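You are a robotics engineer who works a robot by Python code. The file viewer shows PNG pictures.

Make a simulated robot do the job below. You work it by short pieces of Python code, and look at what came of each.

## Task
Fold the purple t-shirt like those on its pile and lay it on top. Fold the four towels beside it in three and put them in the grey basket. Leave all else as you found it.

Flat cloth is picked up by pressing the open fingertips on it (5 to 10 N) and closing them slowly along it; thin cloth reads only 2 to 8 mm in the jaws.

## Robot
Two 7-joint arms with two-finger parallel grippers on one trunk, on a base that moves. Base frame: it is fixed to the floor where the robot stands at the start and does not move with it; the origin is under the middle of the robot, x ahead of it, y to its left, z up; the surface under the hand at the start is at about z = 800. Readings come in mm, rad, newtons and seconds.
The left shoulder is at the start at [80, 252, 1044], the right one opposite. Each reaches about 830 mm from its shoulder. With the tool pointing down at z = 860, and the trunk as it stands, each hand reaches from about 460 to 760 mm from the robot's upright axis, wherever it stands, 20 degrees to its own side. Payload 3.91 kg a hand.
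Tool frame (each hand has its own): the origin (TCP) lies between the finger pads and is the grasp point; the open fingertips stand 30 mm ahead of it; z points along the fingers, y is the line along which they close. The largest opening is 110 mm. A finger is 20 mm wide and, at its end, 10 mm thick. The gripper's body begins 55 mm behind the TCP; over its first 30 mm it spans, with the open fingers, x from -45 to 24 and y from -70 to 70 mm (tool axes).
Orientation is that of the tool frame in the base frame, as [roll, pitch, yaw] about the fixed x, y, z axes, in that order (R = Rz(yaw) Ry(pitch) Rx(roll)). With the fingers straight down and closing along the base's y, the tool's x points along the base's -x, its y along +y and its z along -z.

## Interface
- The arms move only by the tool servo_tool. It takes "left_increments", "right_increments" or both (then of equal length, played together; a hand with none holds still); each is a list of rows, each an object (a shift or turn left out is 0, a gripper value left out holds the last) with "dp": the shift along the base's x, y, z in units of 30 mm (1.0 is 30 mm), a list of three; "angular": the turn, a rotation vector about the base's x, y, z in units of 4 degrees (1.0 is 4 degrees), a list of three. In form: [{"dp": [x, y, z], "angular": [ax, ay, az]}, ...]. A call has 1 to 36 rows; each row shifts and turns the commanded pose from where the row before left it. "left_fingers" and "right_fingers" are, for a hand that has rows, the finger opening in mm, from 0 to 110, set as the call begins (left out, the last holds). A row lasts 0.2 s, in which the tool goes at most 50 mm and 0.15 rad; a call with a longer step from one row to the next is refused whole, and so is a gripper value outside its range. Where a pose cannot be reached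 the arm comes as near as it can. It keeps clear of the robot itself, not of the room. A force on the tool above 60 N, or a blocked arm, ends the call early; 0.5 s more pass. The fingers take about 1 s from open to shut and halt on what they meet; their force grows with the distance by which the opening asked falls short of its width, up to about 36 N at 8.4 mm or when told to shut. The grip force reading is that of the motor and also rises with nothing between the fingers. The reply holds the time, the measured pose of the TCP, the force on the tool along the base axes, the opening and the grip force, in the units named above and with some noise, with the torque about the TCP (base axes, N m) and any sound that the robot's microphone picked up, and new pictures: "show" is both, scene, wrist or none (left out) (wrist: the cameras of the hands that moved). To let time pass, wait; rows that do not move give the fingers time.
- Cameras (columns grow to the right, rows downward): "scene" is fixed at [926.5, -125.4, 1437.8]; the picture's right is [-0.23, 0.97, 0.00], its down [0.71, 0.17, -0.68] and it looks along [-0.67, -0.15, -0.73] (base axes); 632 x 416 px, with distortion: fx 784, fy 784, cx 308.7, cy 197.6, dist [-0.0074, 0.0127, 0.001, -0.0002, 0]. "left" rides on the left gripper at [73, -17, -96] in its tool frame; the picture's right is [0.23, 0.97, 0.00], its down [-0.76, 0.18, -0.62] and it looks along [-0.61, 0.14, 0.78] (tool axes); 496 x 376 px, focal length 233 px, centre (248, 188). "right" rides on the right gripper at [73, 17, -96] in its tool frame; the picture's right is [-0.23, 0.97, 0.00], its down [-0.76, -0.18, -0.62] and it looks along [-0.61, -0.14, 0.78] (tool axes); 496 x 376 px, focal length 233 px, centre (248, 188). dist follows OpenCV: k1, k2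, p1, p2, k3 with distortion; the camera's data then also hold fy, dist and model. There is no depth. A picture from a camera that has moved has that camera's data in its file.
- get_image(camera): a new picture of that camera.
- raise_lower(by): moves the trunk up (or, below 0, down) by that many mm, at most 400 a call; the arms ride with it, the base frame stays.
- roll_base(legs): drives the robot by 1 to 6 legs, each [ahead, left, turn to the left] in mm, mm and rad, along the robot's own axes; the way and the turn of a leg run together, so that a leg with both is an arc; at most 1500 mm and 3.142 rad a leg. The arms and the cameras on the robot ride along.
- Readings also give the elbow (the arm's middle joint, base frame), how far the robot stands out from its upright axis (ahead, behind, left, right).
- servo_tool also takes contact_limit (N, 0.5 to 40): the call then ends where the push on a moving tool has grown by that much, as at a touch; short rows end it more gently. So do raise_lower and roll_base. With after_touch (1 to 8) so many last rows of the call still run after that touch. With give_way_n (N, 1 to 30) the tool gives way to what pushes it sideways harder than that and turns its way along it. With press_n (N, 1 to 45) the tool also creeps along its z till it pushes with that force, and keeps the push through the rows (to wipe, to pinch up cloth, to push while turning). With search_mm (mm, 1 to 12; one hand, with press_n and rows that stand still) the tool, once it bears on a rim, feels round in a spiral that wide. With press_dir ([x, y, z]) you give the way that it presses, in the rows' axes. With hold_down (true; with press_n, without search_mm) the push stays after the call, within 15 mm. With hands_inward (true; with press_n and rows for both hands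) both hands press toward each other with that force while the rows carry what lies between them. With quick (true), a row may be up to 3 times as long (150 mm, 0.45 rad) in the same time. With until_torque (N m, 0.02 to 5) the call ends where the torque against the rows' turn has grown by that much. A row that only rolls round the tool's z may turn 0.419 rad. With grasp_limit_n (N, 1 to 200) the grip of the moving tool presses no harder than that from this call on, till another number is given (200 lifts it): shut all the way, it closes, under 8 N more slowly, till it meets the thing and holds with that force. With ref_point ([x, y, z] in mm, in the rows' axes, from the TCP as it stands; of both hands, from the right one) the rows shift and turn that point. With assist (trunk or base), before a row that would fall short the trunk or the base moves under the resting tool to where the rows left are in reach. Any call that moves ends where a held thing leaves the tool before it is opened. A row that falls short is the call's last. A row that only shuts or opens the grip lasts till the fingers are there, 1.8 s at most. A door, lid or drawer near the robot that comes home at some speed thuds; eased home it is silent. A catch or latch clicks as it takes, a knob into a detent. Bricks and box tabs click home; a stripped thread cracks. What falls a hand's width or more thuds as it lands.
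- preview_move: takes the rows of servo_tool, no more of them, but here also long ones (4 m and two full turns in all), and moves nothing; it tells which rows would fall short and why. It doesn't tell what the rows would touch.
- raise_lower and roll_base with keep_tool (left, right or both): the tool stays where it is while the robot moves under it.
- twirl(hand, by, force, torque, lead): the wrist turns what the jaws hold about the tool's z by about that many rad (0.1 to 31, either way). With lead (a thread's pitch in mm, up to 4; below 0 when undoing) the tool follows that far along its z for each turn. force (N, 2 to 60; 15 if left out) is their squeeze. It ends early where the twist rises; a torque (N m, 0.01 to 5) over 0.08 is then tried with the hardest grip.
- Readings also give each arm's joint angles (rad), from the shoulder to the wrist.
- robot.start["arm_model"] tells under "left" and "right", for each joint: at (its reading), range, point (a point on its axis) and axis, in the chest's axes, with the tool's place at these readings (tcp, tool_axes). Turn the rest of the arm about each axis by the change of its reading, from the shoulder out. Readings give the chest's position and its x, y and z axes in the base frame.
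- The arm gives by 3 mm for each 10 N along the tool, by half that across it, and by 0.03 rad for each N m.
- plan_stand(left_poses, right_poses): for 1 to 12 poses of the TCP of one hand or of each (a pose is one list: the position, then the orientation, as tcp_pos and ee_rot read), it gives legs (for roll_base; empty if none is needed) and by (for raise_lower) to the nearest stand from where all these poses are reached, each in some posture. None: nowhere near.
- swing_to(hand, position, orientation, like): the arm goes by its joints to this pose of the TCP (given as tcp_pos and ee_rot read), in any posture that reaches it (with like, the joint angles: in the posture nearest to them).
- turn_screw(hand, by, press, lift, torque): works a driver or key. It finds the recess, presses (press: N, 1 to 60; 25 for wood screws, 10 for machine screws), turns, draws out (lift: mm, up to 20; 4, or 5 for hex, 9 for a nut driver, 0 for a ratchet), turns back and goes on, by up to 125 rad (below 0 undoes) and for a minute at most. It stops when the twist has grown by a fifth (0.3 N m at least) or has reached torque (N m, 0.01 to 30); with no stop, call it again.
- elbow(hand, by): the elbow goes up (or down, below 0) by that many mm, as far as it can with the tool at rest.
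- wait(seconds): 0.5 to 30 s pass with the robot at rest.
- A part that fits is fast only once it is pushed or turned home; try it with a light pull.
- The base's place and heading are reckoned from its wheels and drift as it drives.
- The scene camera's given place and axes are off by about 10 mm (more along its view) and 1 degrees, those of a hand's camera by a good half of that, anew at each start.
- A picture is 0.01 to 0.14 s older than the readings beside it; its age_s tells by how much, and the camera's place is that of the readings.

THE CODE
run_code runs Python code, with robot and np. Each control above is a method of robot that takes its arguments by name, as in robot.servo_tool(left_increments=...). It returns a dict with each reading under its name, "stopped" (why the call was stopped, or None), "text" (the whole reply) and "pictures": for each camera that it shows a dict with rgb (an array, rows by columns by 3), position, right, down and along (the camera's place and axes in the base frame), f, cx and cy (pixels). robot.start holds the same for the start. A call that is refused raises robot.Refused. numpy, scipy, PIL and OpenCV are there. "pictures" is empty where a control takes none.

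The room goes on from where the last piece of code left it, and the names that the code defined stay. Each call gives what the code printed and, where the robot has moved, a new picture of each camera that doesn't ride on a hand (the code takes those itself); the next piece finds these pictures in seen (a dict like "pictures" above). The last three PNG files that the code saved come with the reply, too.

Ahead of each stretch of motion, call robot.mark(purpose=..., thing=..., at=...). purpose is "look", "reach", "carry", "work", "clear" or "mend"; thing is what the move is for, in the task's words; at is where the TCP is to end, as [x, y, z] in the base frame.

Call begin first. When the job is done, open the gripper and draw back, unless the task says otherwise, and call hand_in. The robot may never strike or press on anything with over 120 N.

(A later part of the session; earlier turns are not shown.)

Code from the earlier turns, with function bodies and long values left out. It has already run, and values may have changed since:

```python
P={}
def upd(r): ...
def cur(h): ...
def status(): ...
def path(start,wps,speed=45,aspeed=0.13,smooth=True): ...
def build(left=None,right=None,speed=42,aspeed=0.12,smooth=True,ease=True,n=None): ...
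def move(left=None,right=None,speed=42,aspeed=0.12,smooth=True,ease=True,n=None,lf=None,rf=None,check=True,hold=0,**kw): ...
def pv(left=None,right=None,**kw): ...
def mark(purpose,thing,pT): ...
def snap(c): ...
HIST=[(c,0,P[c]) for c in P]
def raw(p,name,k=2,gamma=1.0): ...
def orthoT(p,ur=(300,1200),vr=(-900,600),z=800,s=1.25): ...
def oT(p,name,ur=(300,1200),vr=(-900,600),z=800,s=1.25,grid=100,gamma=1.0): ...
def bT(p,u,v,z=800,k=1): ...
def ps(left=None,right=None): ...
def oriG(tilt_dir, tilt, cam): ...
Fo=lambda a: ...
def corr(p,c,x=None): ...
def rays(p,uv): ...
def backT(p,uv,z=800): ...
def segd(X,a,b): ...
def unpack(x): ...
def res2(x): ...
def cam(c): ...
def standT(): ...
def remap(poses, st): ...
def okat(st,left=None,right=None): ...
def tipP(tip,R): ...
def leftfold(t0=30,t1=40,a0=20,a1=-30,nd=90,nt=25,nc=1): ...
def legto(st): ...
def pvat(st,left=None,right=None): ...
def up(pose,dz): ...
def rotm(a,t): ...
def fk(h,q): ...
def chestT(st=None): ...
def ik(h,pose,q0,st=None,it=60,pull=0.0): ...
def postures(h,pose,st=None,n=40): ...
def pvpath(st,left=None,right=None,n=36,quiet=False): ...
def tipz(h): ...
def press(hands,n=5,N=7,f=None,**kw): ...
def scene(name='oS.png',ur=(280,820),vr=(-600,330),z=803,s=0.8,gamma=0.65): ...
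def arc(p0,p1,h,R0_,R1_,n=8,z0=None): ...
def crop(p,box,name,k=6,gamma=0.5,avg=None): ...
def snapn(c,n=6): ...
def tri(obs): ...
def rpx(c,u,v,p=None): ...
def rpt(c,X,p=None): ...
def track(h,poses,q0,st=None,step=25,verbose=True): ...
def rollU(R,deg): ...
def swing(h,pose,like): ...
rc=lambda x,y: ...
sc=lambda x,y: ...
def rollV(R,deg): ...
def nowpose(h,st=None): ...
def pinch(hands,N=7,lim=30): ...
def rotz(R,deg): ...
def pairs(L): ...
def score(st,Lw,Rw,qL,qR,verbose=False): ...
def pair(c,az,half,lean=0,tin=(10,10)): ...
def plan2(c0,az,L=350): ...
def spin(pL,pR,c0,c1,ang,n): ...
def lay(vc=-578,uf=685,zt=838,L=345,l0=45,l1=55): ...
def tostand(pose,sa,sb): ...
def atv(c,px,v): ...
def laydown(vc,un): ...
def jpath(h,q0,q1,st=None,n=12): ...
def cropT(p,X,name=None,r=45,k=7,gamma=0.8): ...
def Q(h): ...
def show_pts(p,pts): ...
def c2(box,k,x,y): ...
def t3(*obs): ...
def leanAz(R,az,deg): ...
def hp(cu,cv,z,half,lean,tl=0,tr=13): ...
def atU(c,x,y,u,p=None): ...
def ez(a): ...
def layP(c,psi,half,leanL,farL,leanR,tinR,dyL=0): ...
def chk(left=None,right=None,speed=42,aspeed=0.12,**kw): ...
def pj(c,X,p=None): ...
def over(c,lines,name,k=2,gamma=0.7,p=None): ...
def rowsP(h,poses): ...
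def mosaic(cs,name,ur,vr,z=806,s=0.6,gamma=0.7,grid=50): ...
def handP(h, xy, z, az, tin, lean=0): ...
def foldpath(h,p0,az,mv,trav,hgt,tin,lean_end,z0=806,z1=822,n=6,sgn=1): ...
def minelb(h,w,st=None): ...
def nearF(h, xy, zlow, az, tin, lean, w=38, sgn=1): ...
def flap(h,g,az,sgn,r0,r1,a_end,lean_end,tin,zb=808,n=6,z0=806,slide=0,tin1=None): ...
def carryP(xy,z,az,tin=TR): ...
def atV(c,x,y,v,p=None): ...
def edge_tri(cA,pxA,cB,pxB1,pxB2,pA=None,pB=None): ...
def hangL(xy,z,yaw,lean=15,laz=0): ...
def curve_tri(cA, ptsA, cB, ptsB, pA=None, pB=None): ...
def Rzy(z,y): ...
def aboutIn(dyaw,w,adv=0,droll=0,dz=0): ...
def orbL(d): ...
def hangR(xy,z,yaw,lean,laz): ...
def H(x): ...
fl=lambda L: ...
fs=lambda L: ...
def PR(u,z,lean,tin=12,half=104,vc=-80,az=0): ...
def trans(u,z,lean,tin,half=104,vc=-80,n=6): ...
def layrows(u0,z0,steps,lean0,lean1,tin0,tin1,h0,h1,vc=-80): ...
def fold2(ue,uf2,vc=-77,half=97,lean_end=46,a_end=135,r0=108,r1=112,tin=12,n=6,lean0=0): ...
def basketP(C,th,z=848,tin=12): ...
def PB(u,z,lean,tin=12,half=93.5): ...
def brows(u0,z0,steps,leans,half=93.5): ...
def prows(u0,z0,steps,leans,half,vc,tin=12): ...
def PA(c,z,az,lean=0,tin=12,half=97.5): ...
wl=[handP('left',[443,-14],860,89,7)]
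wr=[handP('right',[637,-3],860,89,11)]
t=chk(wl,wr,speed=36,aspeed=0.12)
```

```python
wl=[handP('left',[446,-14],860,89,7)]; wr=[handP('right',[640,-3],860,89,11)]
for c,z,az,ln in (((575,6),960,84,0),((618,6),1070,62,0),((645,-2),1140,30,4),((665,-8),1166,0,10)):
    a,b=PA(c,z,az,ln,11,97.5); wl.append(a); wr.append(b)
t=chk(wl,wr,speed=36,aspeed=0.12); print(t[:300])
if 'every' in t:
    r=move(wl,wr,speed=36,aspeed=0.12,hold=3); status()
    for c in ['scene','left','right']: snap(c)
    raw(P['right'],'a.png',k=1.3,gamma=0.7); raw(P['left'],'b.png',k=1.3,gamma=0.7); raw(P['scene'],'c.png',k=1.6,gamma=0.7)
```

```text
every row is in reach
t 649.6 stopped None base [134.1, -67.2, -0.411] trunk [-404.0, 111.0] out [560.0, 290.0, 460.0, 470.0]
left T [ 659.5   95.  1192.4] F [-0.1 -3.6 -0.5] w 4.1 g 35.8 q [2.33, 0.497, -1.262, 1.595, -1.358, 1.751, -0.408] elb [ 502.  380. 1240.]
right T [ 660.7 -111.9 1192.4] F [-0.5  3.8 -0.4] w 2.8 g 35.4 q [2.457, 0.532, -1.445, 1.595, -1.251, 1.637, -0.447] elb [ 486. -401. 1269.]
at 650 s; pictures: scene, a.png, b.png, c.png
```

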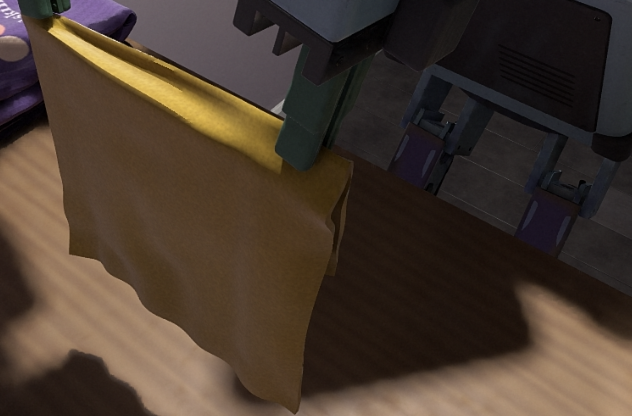

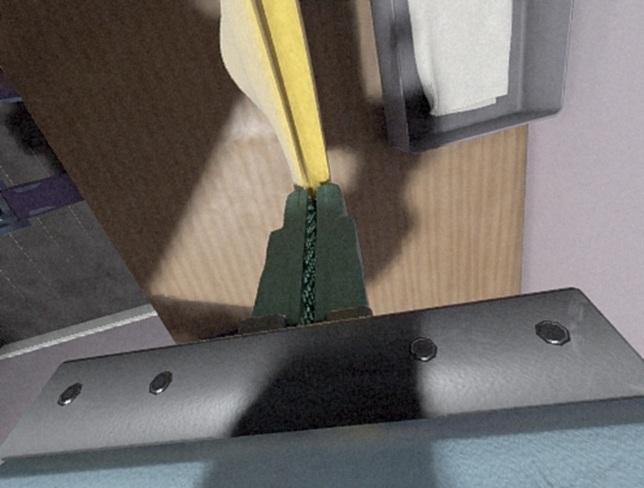

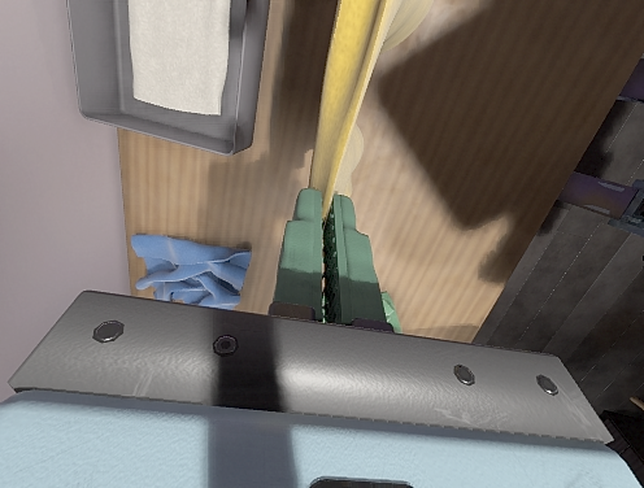

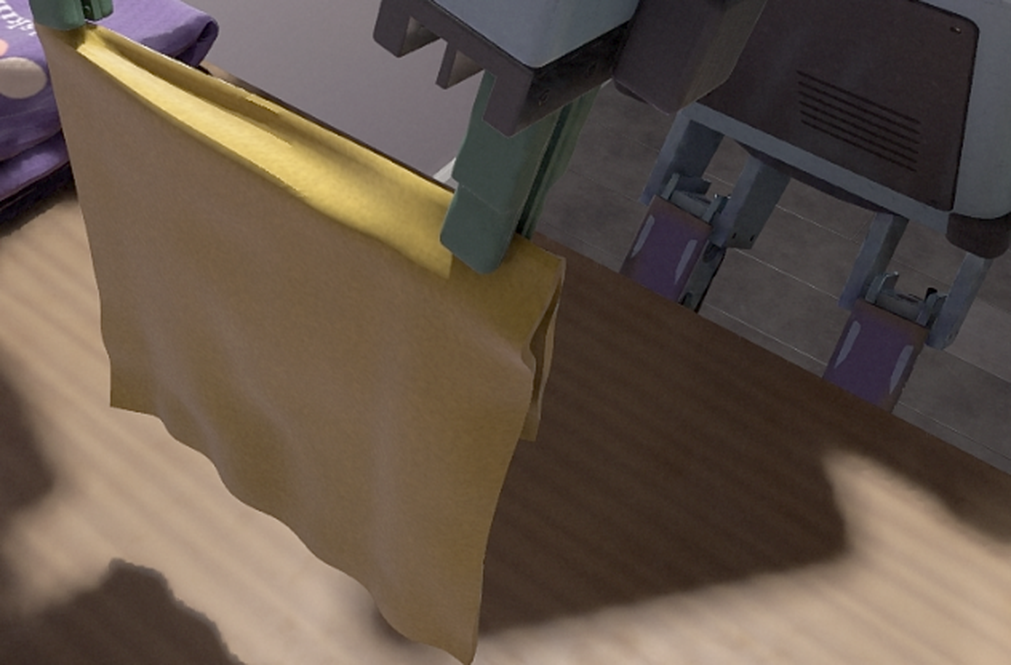

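```python
a,b=PA((668,-10),1166,0,10,11,94); r=move([a],[b],n=1); status()
r=upd(robot.roll_base(legs=[legto((246,-10,0))])); print(standT(),tipz('left'),tipz('right'))
for c in ['left','right']: snap(c)
mosaic([cam('left'),cam('right')],'c.png',(780,1080),(-200,180),z=824,s=0.65,gamma=1.0)
VB=-16
def PB(u,z,lean,tin=12,half=94): return PR(u,z,lean,tin,half,VB)
W=[PB(830,1160,8),PB(850,1125,6),PB(852,1090,5)]
print(chk([a for a,b in W],[b for a,b in W],speed=22)[:200])
r=move([a for a,b in W],[b for a,b in W],speed=22,hold=5); status()
for c in ['left','right']: snap(c)
mosaic([cam('left'),cam('right')],'b.png',(780,1080),(-200,180),z=826,s=0.65,gamma=1.0)
```

```text
t 651.9 stopped None base [134.1, -67.2, -0.411] trunk [-404.0, 111.0] out [560.0, 290.0, 460.0, 460.0]
left T [ 663.2   90.5 1194.3] F [-0.2 -0.4 -0.4] w 4.1 g 36.9 q [2.337, 0.476, -1.269, 1.569, -1.365, 1.759, -0.414] elb [ 504.  373. 1242.]
right T [ 663.3 -110.5 1193.9] F [-0.5  0.7 -0.8] w 2.8 g 35.6 q [2.459, 0.52, -1.445, 1.58, -1.255, 1.646, -0.457] elb [ 488. -397. 1270.]
(np.float64(242.50543399303038), np.float64(-8.50673167861655), np.float64(0.12332195866241509)) [ 763.48197009   85.0794223  1165.28662745] [ 763.80752762 -103.87229233 1165.08662745]
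every row is in reach
t 656.6 stopped None base [219.2, -104.6, -0.408] trunk [-404.0, 110.0] out [660.0, 290.0, 410.0, 430.0]
left T [ 850.2   84.1 1119.2] F [ 0.2 -0.9 -0.3] w 3.9 g 36.0 q [2.204, 0.337, -1.335, 1.196, -1.461, 1.681, -0.684] elb [ 625.  328. 1203.]
right T [ 850.  -116.6 1118.6] F [-0.6  1.2 -0.2] w 2.8 g 35.7 q [2.29, 0.405, -1.494, 1.23, -1.335, 1.597, -0.714] elb [ 617. -362. 1224.]
at 657 s; pictures: scene, c.png, b.png
```

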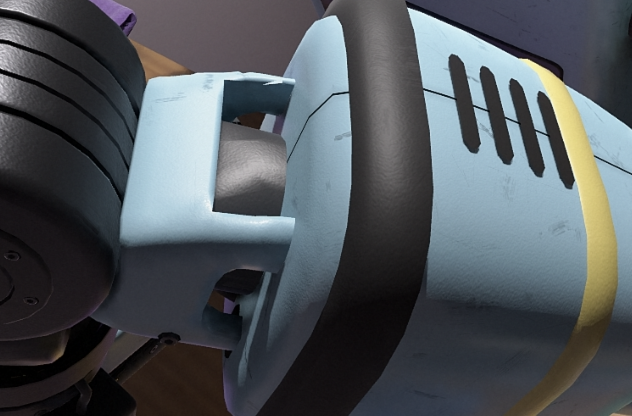

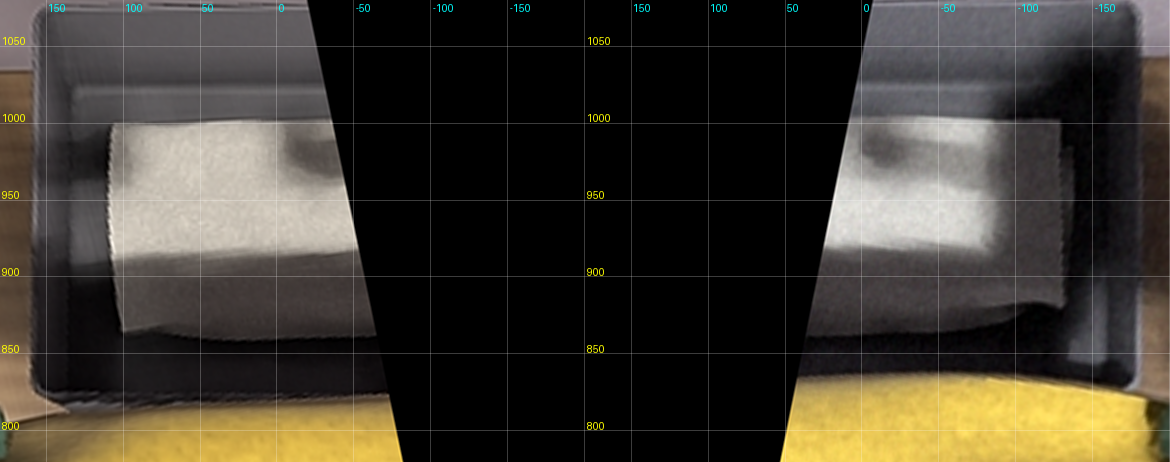

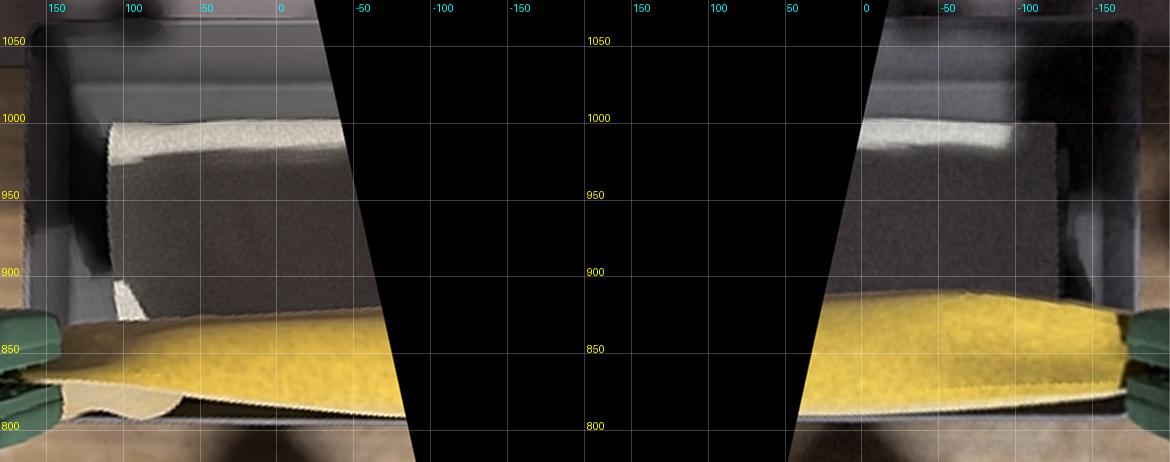

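```python
rows=brows(852,1090,[(32,-12),(38,-38),(32,-42),(22,-34),(10,-18)],[6,10,15,19,22],93.5)
print(robot.preview_move(**rows)['text'][:300])
mark('work','yellow towel',[975,-16,975])
r=upd(robot.servo_tool(**rows,quick=True)); status()
for c in ['left','right']: snap(c)
raw(P['right'],'a.png',k=1.5,gamma=0.7); raw(P['left'],'b.png',k=1.5,gamma=0.7)
mosaic([cam('left'),cam('right')],'c.png',(780,1080),(-200,180),z=829,s=0.65)
```

```text
every row is in reach
t 660.6 stopped None base [219.2, -104.6, -0.408] trunk [-404.0, 110.0] out [760.0, 290.0, 360.0, 370.0]
left T [974.9  83.  973.4] F [-0.1 -1.3 -0.3] w 4.1 g 36.1 q [1.991, 0.18, -1.44, 0.806, -1.721, 1.211, -0.993] elb [ 640.  276. 1131.]
right T [ 975.5 -115.6  973.7] F [-0.4  1.2 -0.3] w 2.8 g 36.3 q [2.042, 0.246, -1.576, 0.862, -1.599, 1.15, -0.981] elb [ 640. -311. 1144.]
at 661 s; pictures: scene, a.png, b.png, c.png
```

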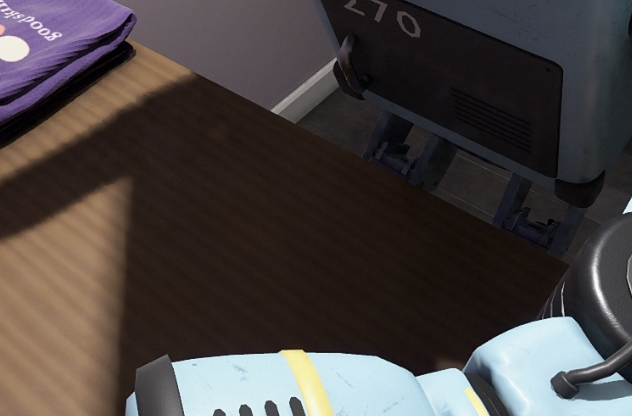

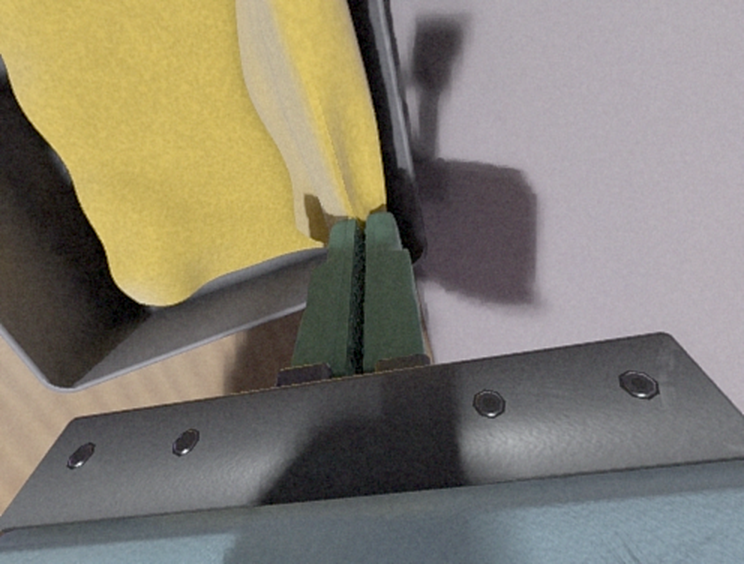

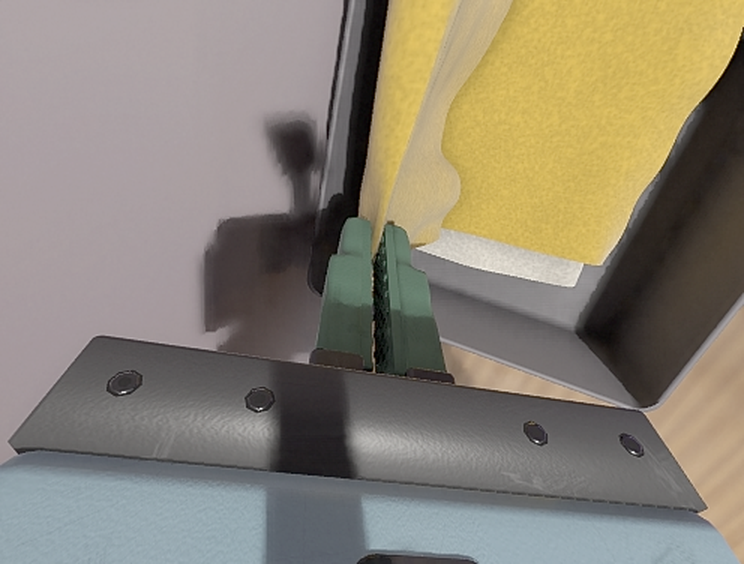

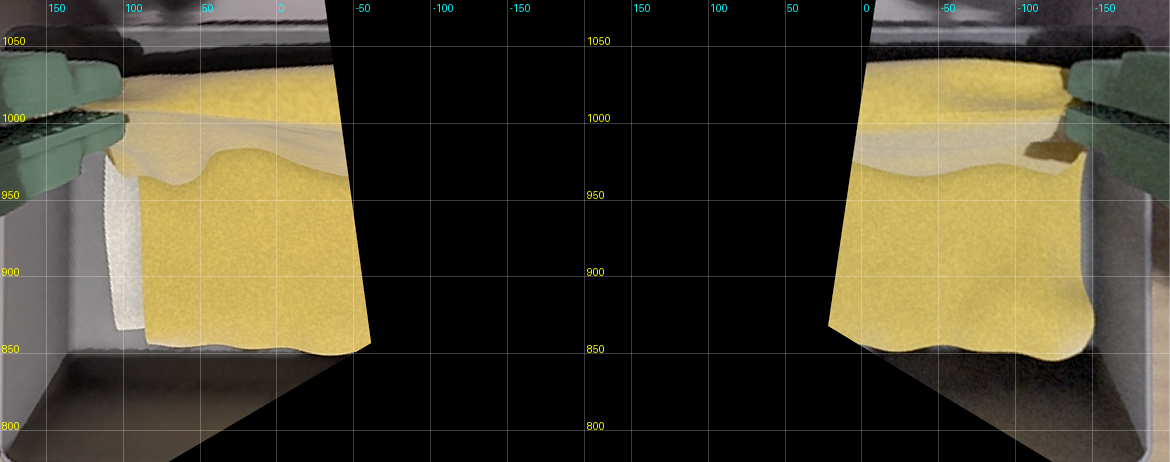

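```python
mark('mend','yellow towel',[975,-8,975])
VB=-7
W=[PB(950,1000,17,half=93),PB(900,1060,10,half=93),PB(876,1106,5,half=93)]
r=move([a for a,b in W],[b for a,b in W],speed=28,hold=5); status()
for c in ['left','right']: snap(c)
mosaic([cam('left'),cam('right')],'b.png',(780,1080),(-200,180),z=835,s=0.65,gamma=0.8)
rows=brows(876,1106,[(30,-20),(34,-42),(26,-44),(16,-36),(6,-18)],[6,10,15,19,22],93)
mark('work','yellow towel',[977,-7,975])
r=upd(robot.servo_tool(**rows,quick=True)); status()
for c in ['left','right']: snap(c)
raw(P['right'],'a.png',k=1.5,gamma=0.7)
mosaic([cam('left'),cam('right')],'c.png',(780,1080),(-200,180),z=829,s=0.65)
```

```text
t 663.5 stopped None base [219.2, -104.6, -0.408] trunk [-404.0, 110.0] out [680.0, 290.0, 390.0, 400.0]
left T [ 873.8   93.4 1135.2] F [ 0.2 -0.1 -0.5] w 3.9 g 35.9 q [2.238, 0.281, -1.332, 1.021, -1.468, 1.712, -0.794] elb [ 627.  310. 1213.]
right T [ 873.2 -106.2 1135.1] F [-0.5  0.7 -0.6] w 2.7 g 35.5 q [2.318, 0.304, -1.503, 1.037, -1.325, 1.627, -0.798] elb [ 623. -329. 1234.]
t 665.2 stopped None base [219.2, -104.6, -0.408] trunk [-404.0, 110.0] out [770.0, 290.0, 360.0, 360.0]
left T [976.8  91.1 972.9] F [ 0.2 -0.9 -0.5] w 4.1 g 36.5 q [1.991, 0.199, -1.443, 0.822, -1.719, 1.204, -0.997] elb [ 640.  283. 1130.]
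right T [ 977.2 -106.2  973.2] F [-0.5  1.  -0.5] w 2.8 g 35.7 q [2.054, 0.216, -1.6, 0.834, -1.583, 1.141, -0.983] elb [ 642. -300. 1146.]
at 665 s; pictures: scene, b.png, a.png, c.png
```

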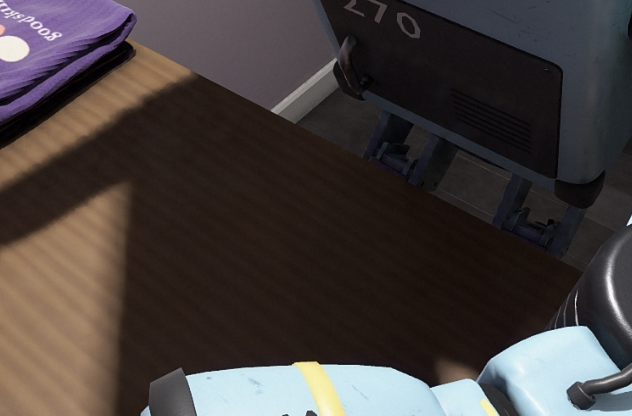

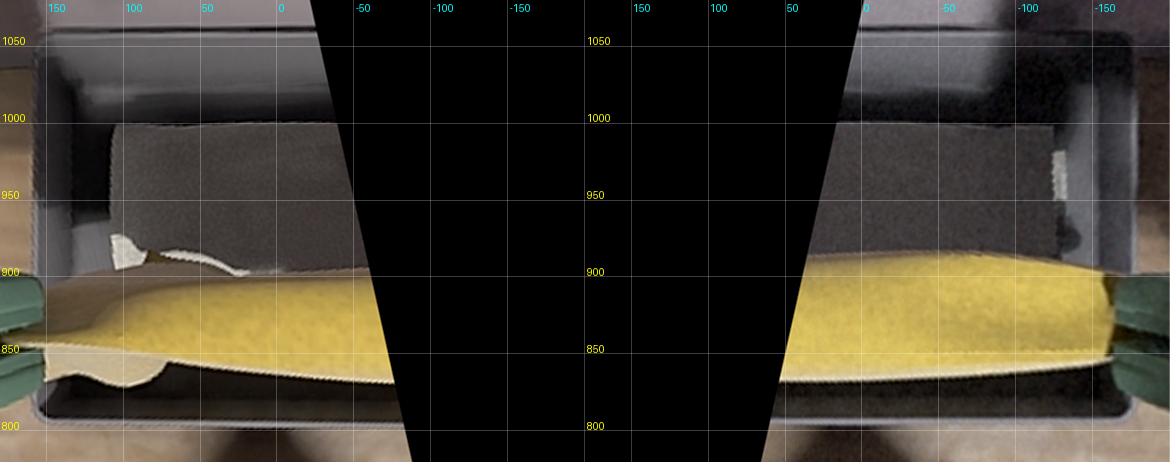

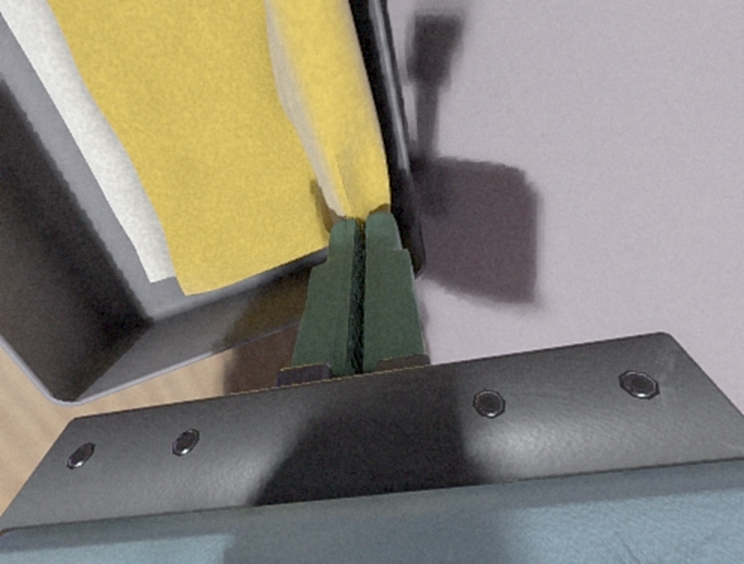

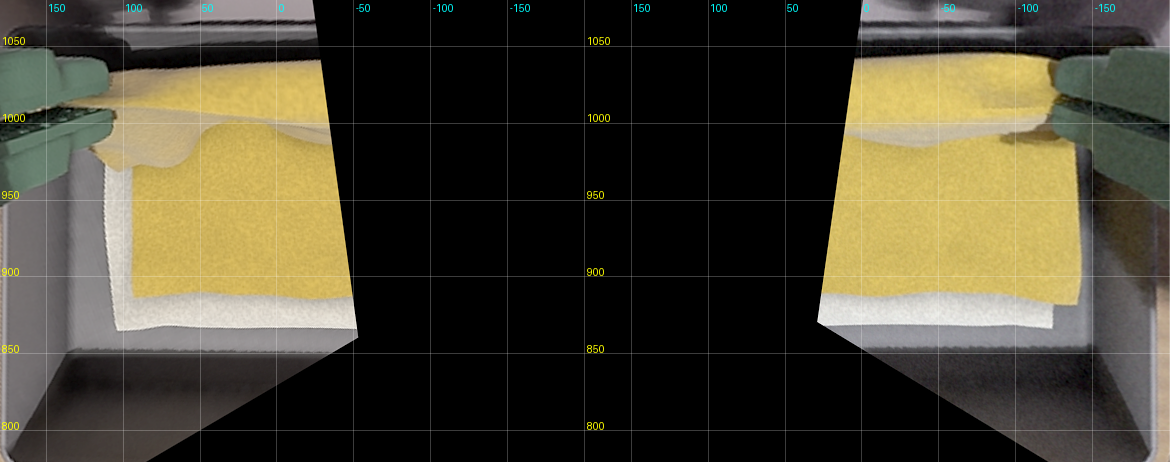

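```python
def PBv(u,z,lean,v,half=93): return PR(u,z,lean,12,half,v)
W=[PBv(996,941,23,-11),PBv(995,934,23,-15)]
r=move([a for a,b in W],[b for a,b in W],n=2,ease=False,hold=1)
W=[PBv(978,931,24,-17),PBv(946,919,26,-19),PBv(916,896,29,-20),PBv(896,866,33,-20)]
print(chk([a for a,b in W],[b for a,b in W],speed=22)[:200])
r=move([a for a,b in W],[b for a,b in W],speed=22,hold=1); status()
for c in ['left','right']: snap(c)
raw(P['right'],'a.png',k=1.5,gamma=0.7); raw(P['left'],'b.png',k=1.5,gamma=0.7)
mosaic([cam('left'),cam('right')],'c.png',(780,1080),(-200,180),z=838,s=0.65)
```

```text
every row is in reach
t 669.3 stopped None base [219.2, -104.6, -0.408] trunk [-404.0, 110.0] out [660.0, 290.0, 450.0, 480.0]
left T [879.2  78.6 890.7] F [ 0.2 -0.5  0.1] w 4.1 g 36.0 q [1.861, 0.487, -1.613, 1.571, -2.187, 1.014, -0.377] elb [ 611.  375. 1088.]
right T [ 880.1 -119.5  890.2] F [-0.2  0.6 -0.6] w 2.8 g 36.5 q [1.984, 0.546, -1.787, 1.599, -2.1, 0.902, -0.346] elb [ 609. -406. 1121.]
at 669 s; pictures: scene, a.png, b.png, c.png
```

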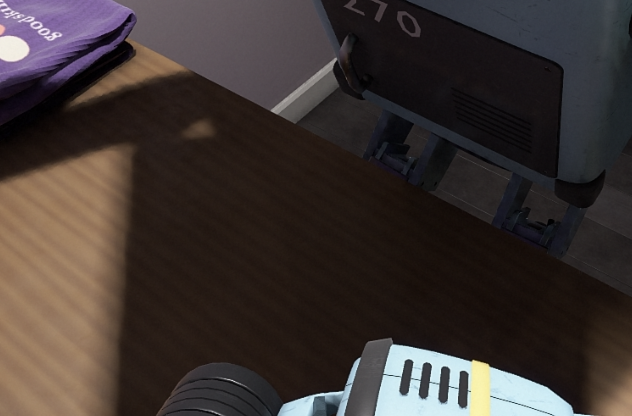

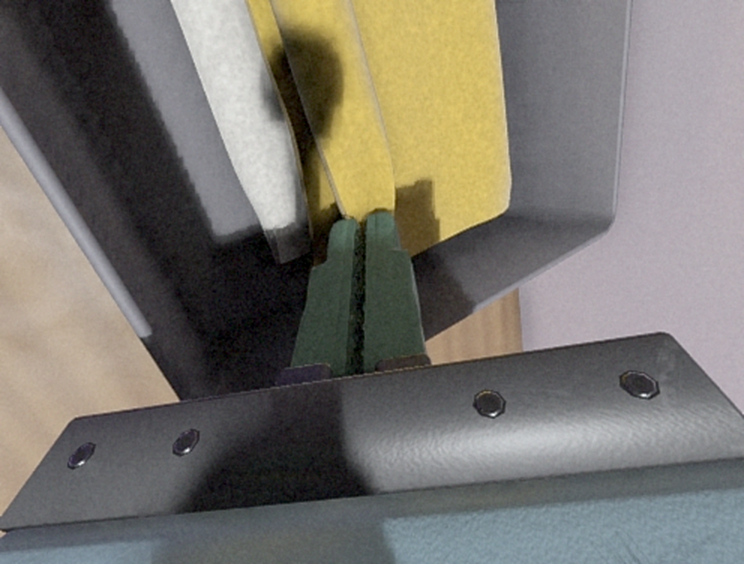

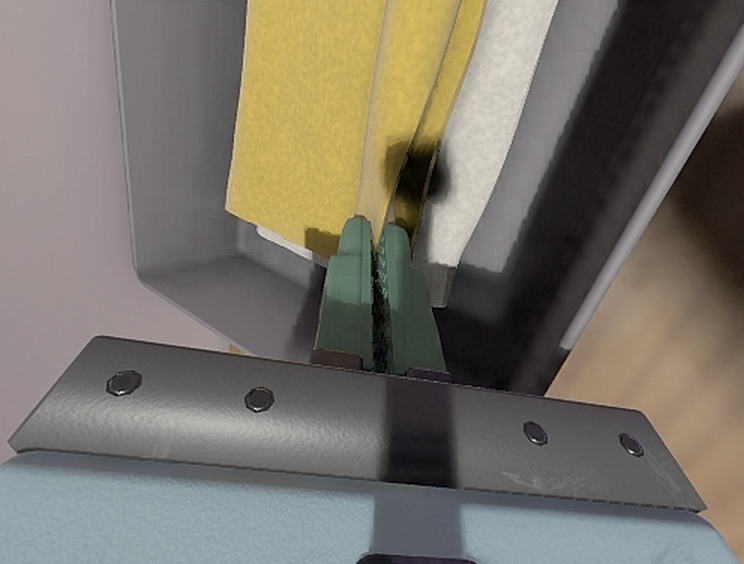

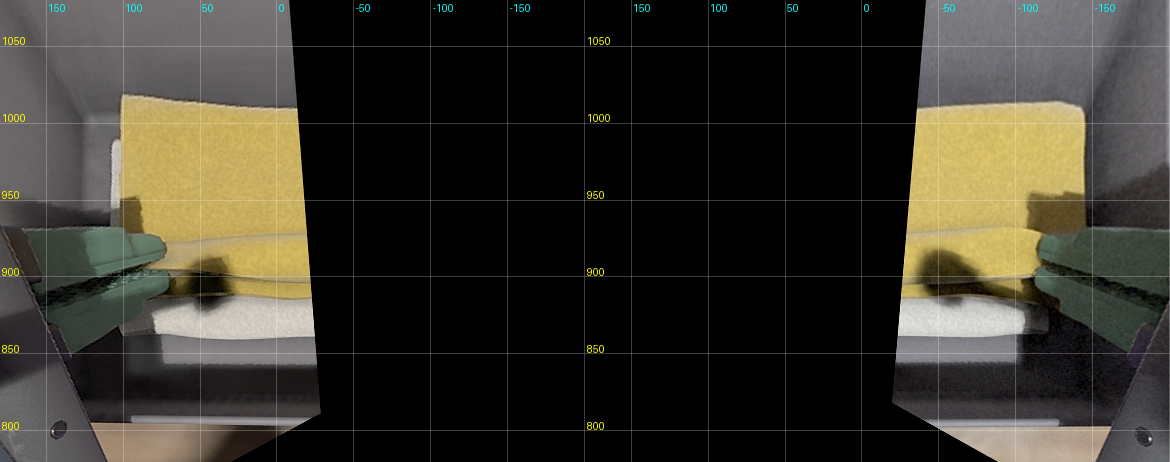

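```python
a,b=PBv(887,862,35,-19,92.5); r=move([a],[b],n=2,ease=False)
mark('clear','yellow towel',[880,-19,965])
a,b=PBv(885,863,35,-19,92.5); r=move([a],[b],n=1,lf=15,rf=15,hold=1)
W=[PBv(868,886,33,-19),PBv(872,915,22,-19),PBv(885,945,14,-19)]
r=move([a for a,b in W],[b for a,b in W],speed=30,hold=2); status()
for c in ['left','right']: snap(c)
raw(P['right'],'a.png',k=1.5,gamma=0.9); raw(P['left'],'b.png',k=1.5,gamma=0.9)
mosaic([cam('left'),cam('right')],'c.png',(780,1080),(-200,180),z=840,s=0.65,gamma=1.0)
```

```text
t 672.2 stopped None base [219.2, -104.6, -0.408] trunk [-404.0, 110.0] out [680.0, 290.0, 420.0, 450.0]
left T [877.7  79.9 973.9] F [ 0.   0.2 -0.5] w 15.0 g 0.0 q [2.012, 0.4, -1.503, 1.337, -1.67, 1.312, -0.658] elb [ 625.  348. 1138.]
right T [ 877.8 -118.4  974.2] F [-0.5 -0.1 -0.2] w 14.8 g 0.0 q [2.117, 0.468, -1.672, 1.372, -1.536, 1.204, -0.677] elb [ 620. -382. 1165.]
at 672 s; pictures: scene, a.png, b.png, c.png
```

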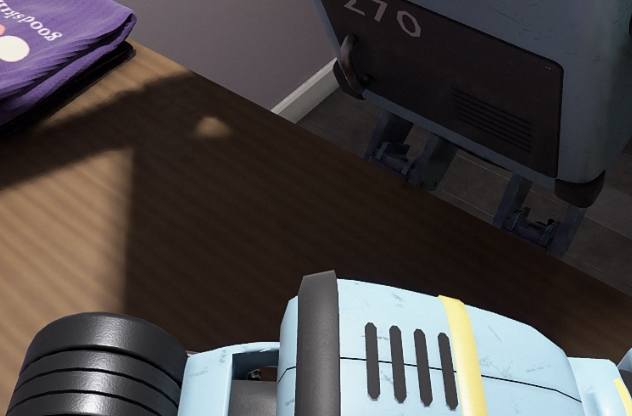

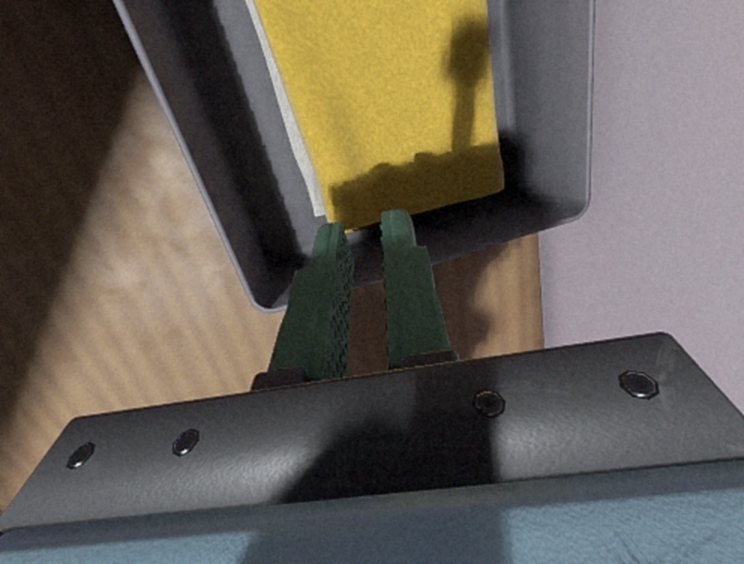

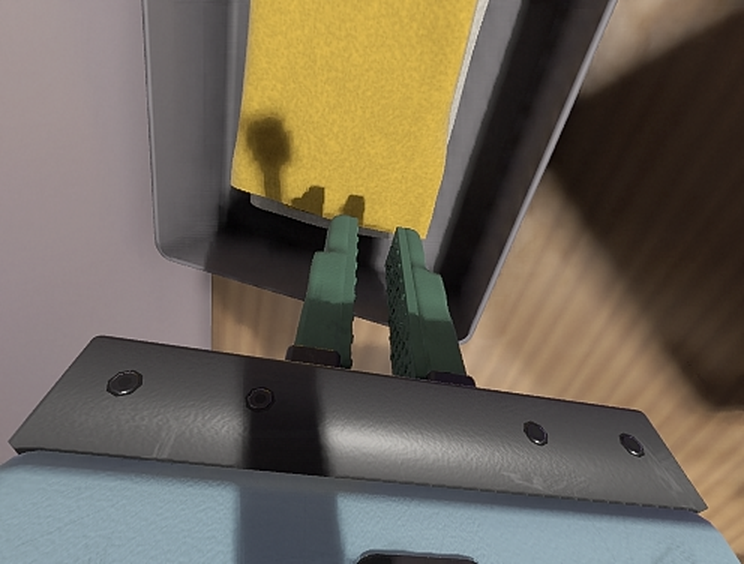

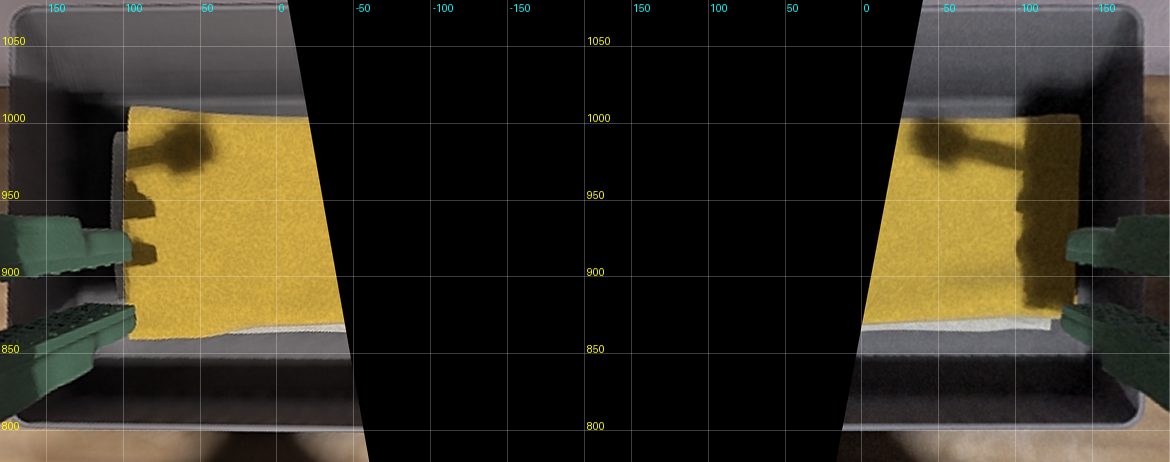

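```python
def hp(c,t): return corr(min([h for h in HIST if h[0]==c],key=lambda h:abs(h[1]-t))[2],c)
mosaic([hp('left',621.9),hp('left',607.3),hp('left',629.8)],'a.png',(780,1060),(310,550),z=812,s=0.45,gamma=0.9)
mosaic([hp('left',607.3),hp('left',629.8),hp('left',615.2)],'b.png',(420,680),(310,550),z=812,s=0.45,gamma=0.7)
crop(hp('left',621.9),(0,10,180,165),'c.png',k=6,gamma=0.9)
```

```text
at 672 s; pictures: a.png, b.png, c.png
```

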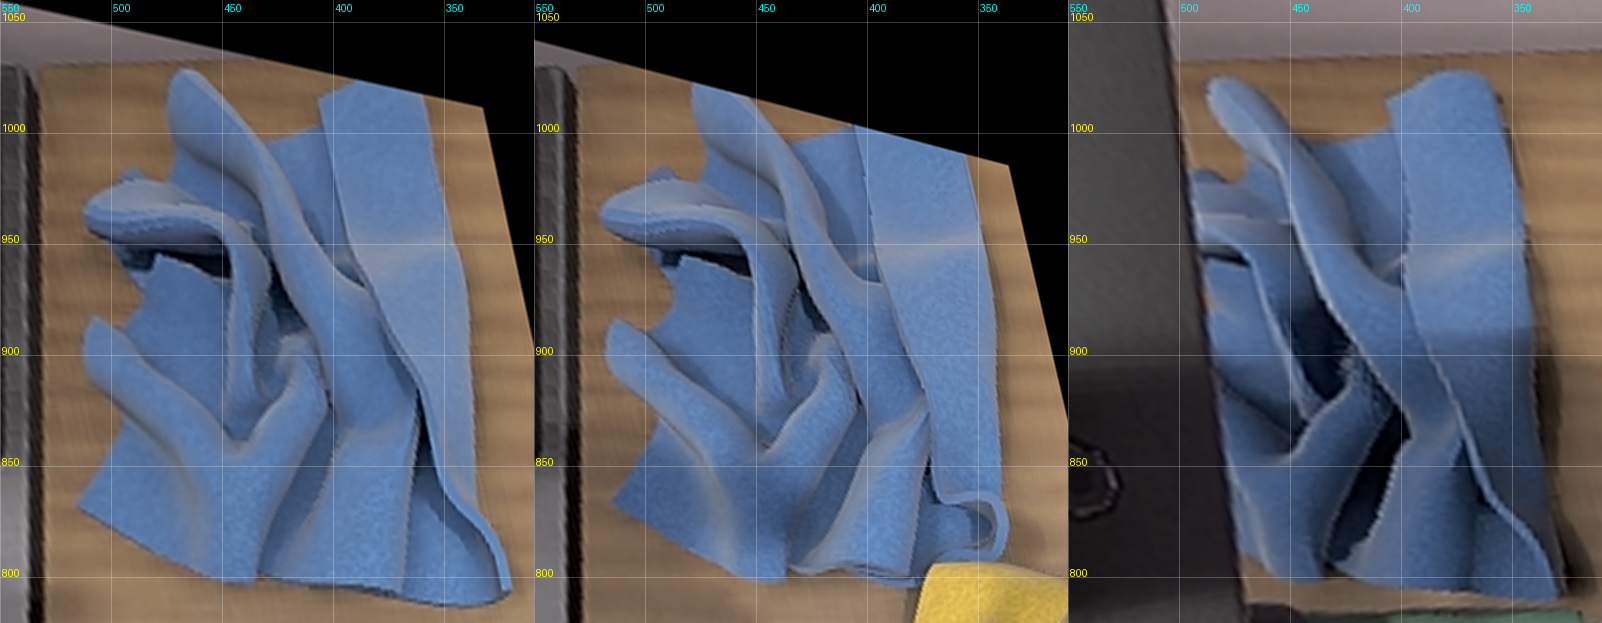

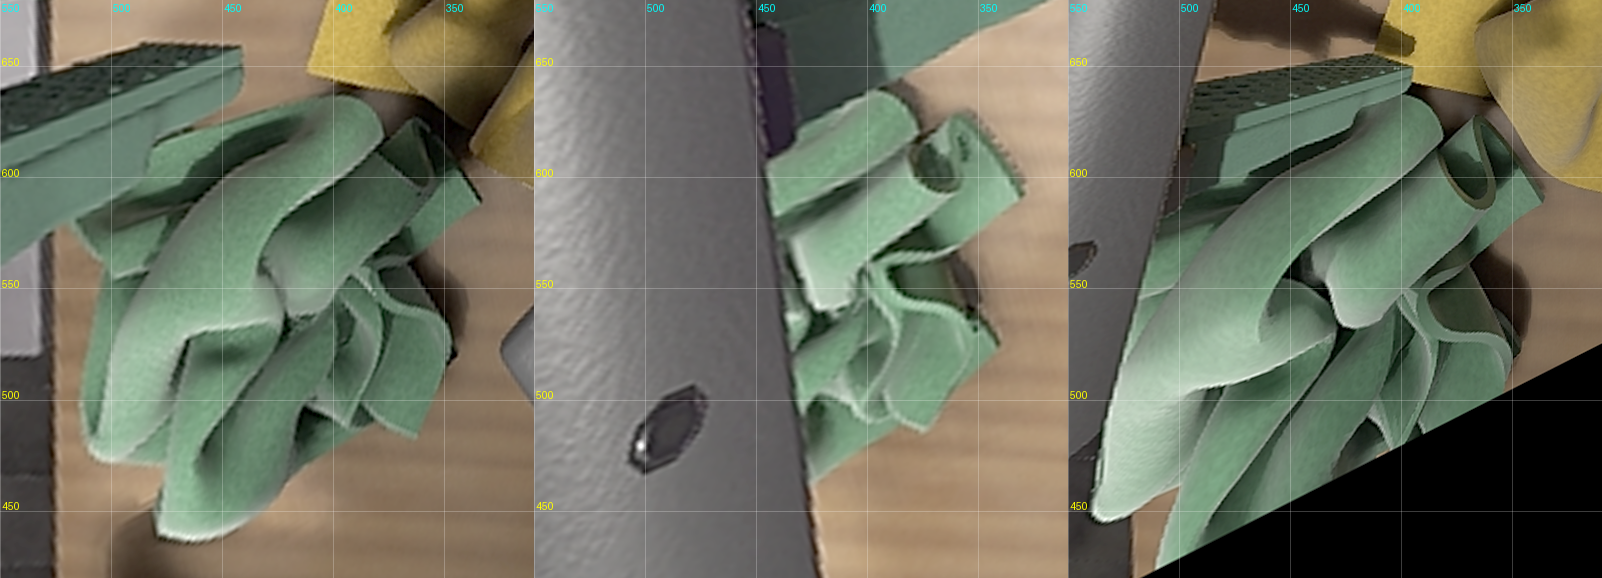

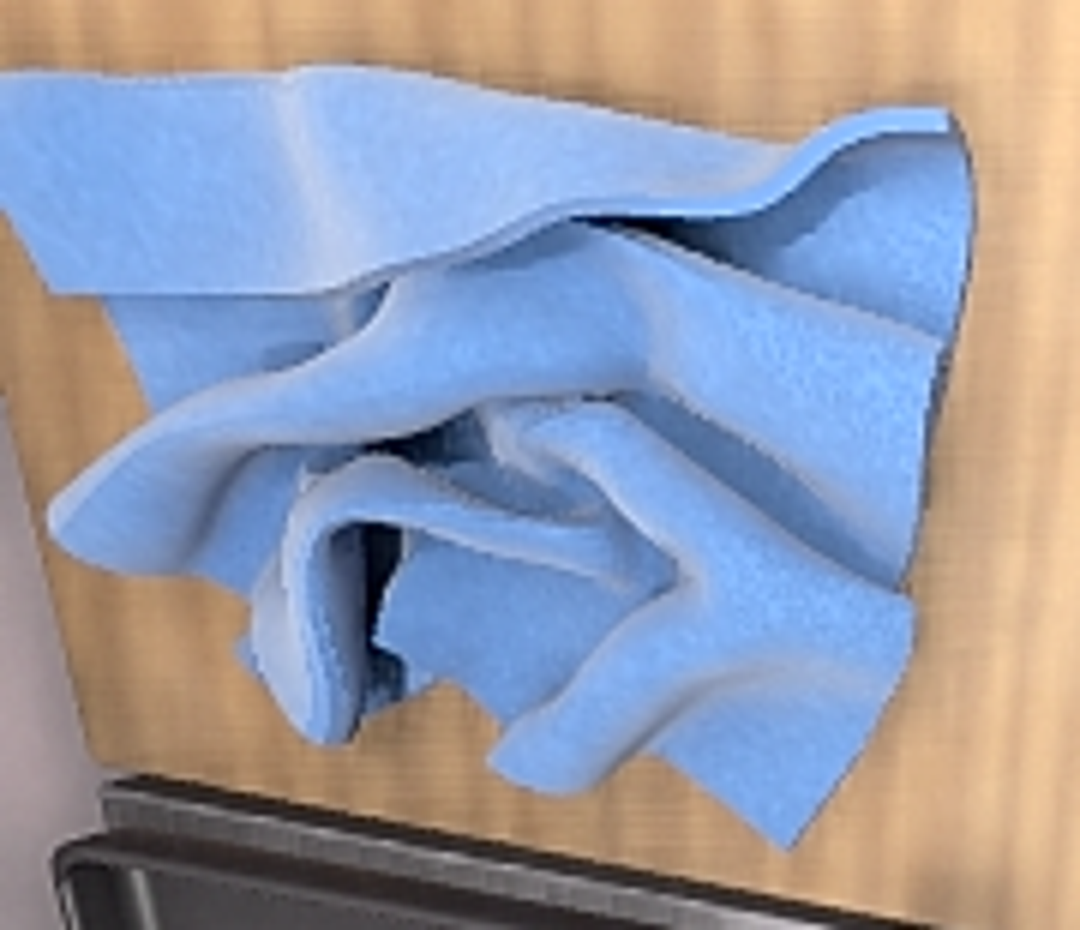

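```python
status()
for c in ['scene','left','right']: snapn(c,4)
raw(P['scene'],'s.png',2,0.8); raw(P['left'],'l.png',2,0.8); raw(P['right'],'r.png',2,0.8)
```

```text
t 672.2 stopped None base [219.2, -104.6, -0.408] trunk [-404.0, 110.0] out [680.0, 290.0, 420.0, 450.0]
left T [877.7  79.9 973.9] F [ 0.   0.2 -0.5] w 15.0 g 0.0 q [2.012, 0.4, -1.503, 1.337, -1.67, 1.312, -0.658] elb [ 625.  348. 1138.]
right T [ 877.8 -118.4  974.2] F [-0.5 -0.1 -0.2] w 14.8 g 0.0 q [2.117, 0.468, -1.672, 1.372, -1.536, 1.204, -0.677] elb [ 620. -382. 1165.]
at 672 s; pictures: s.png, l.png, r.png
```

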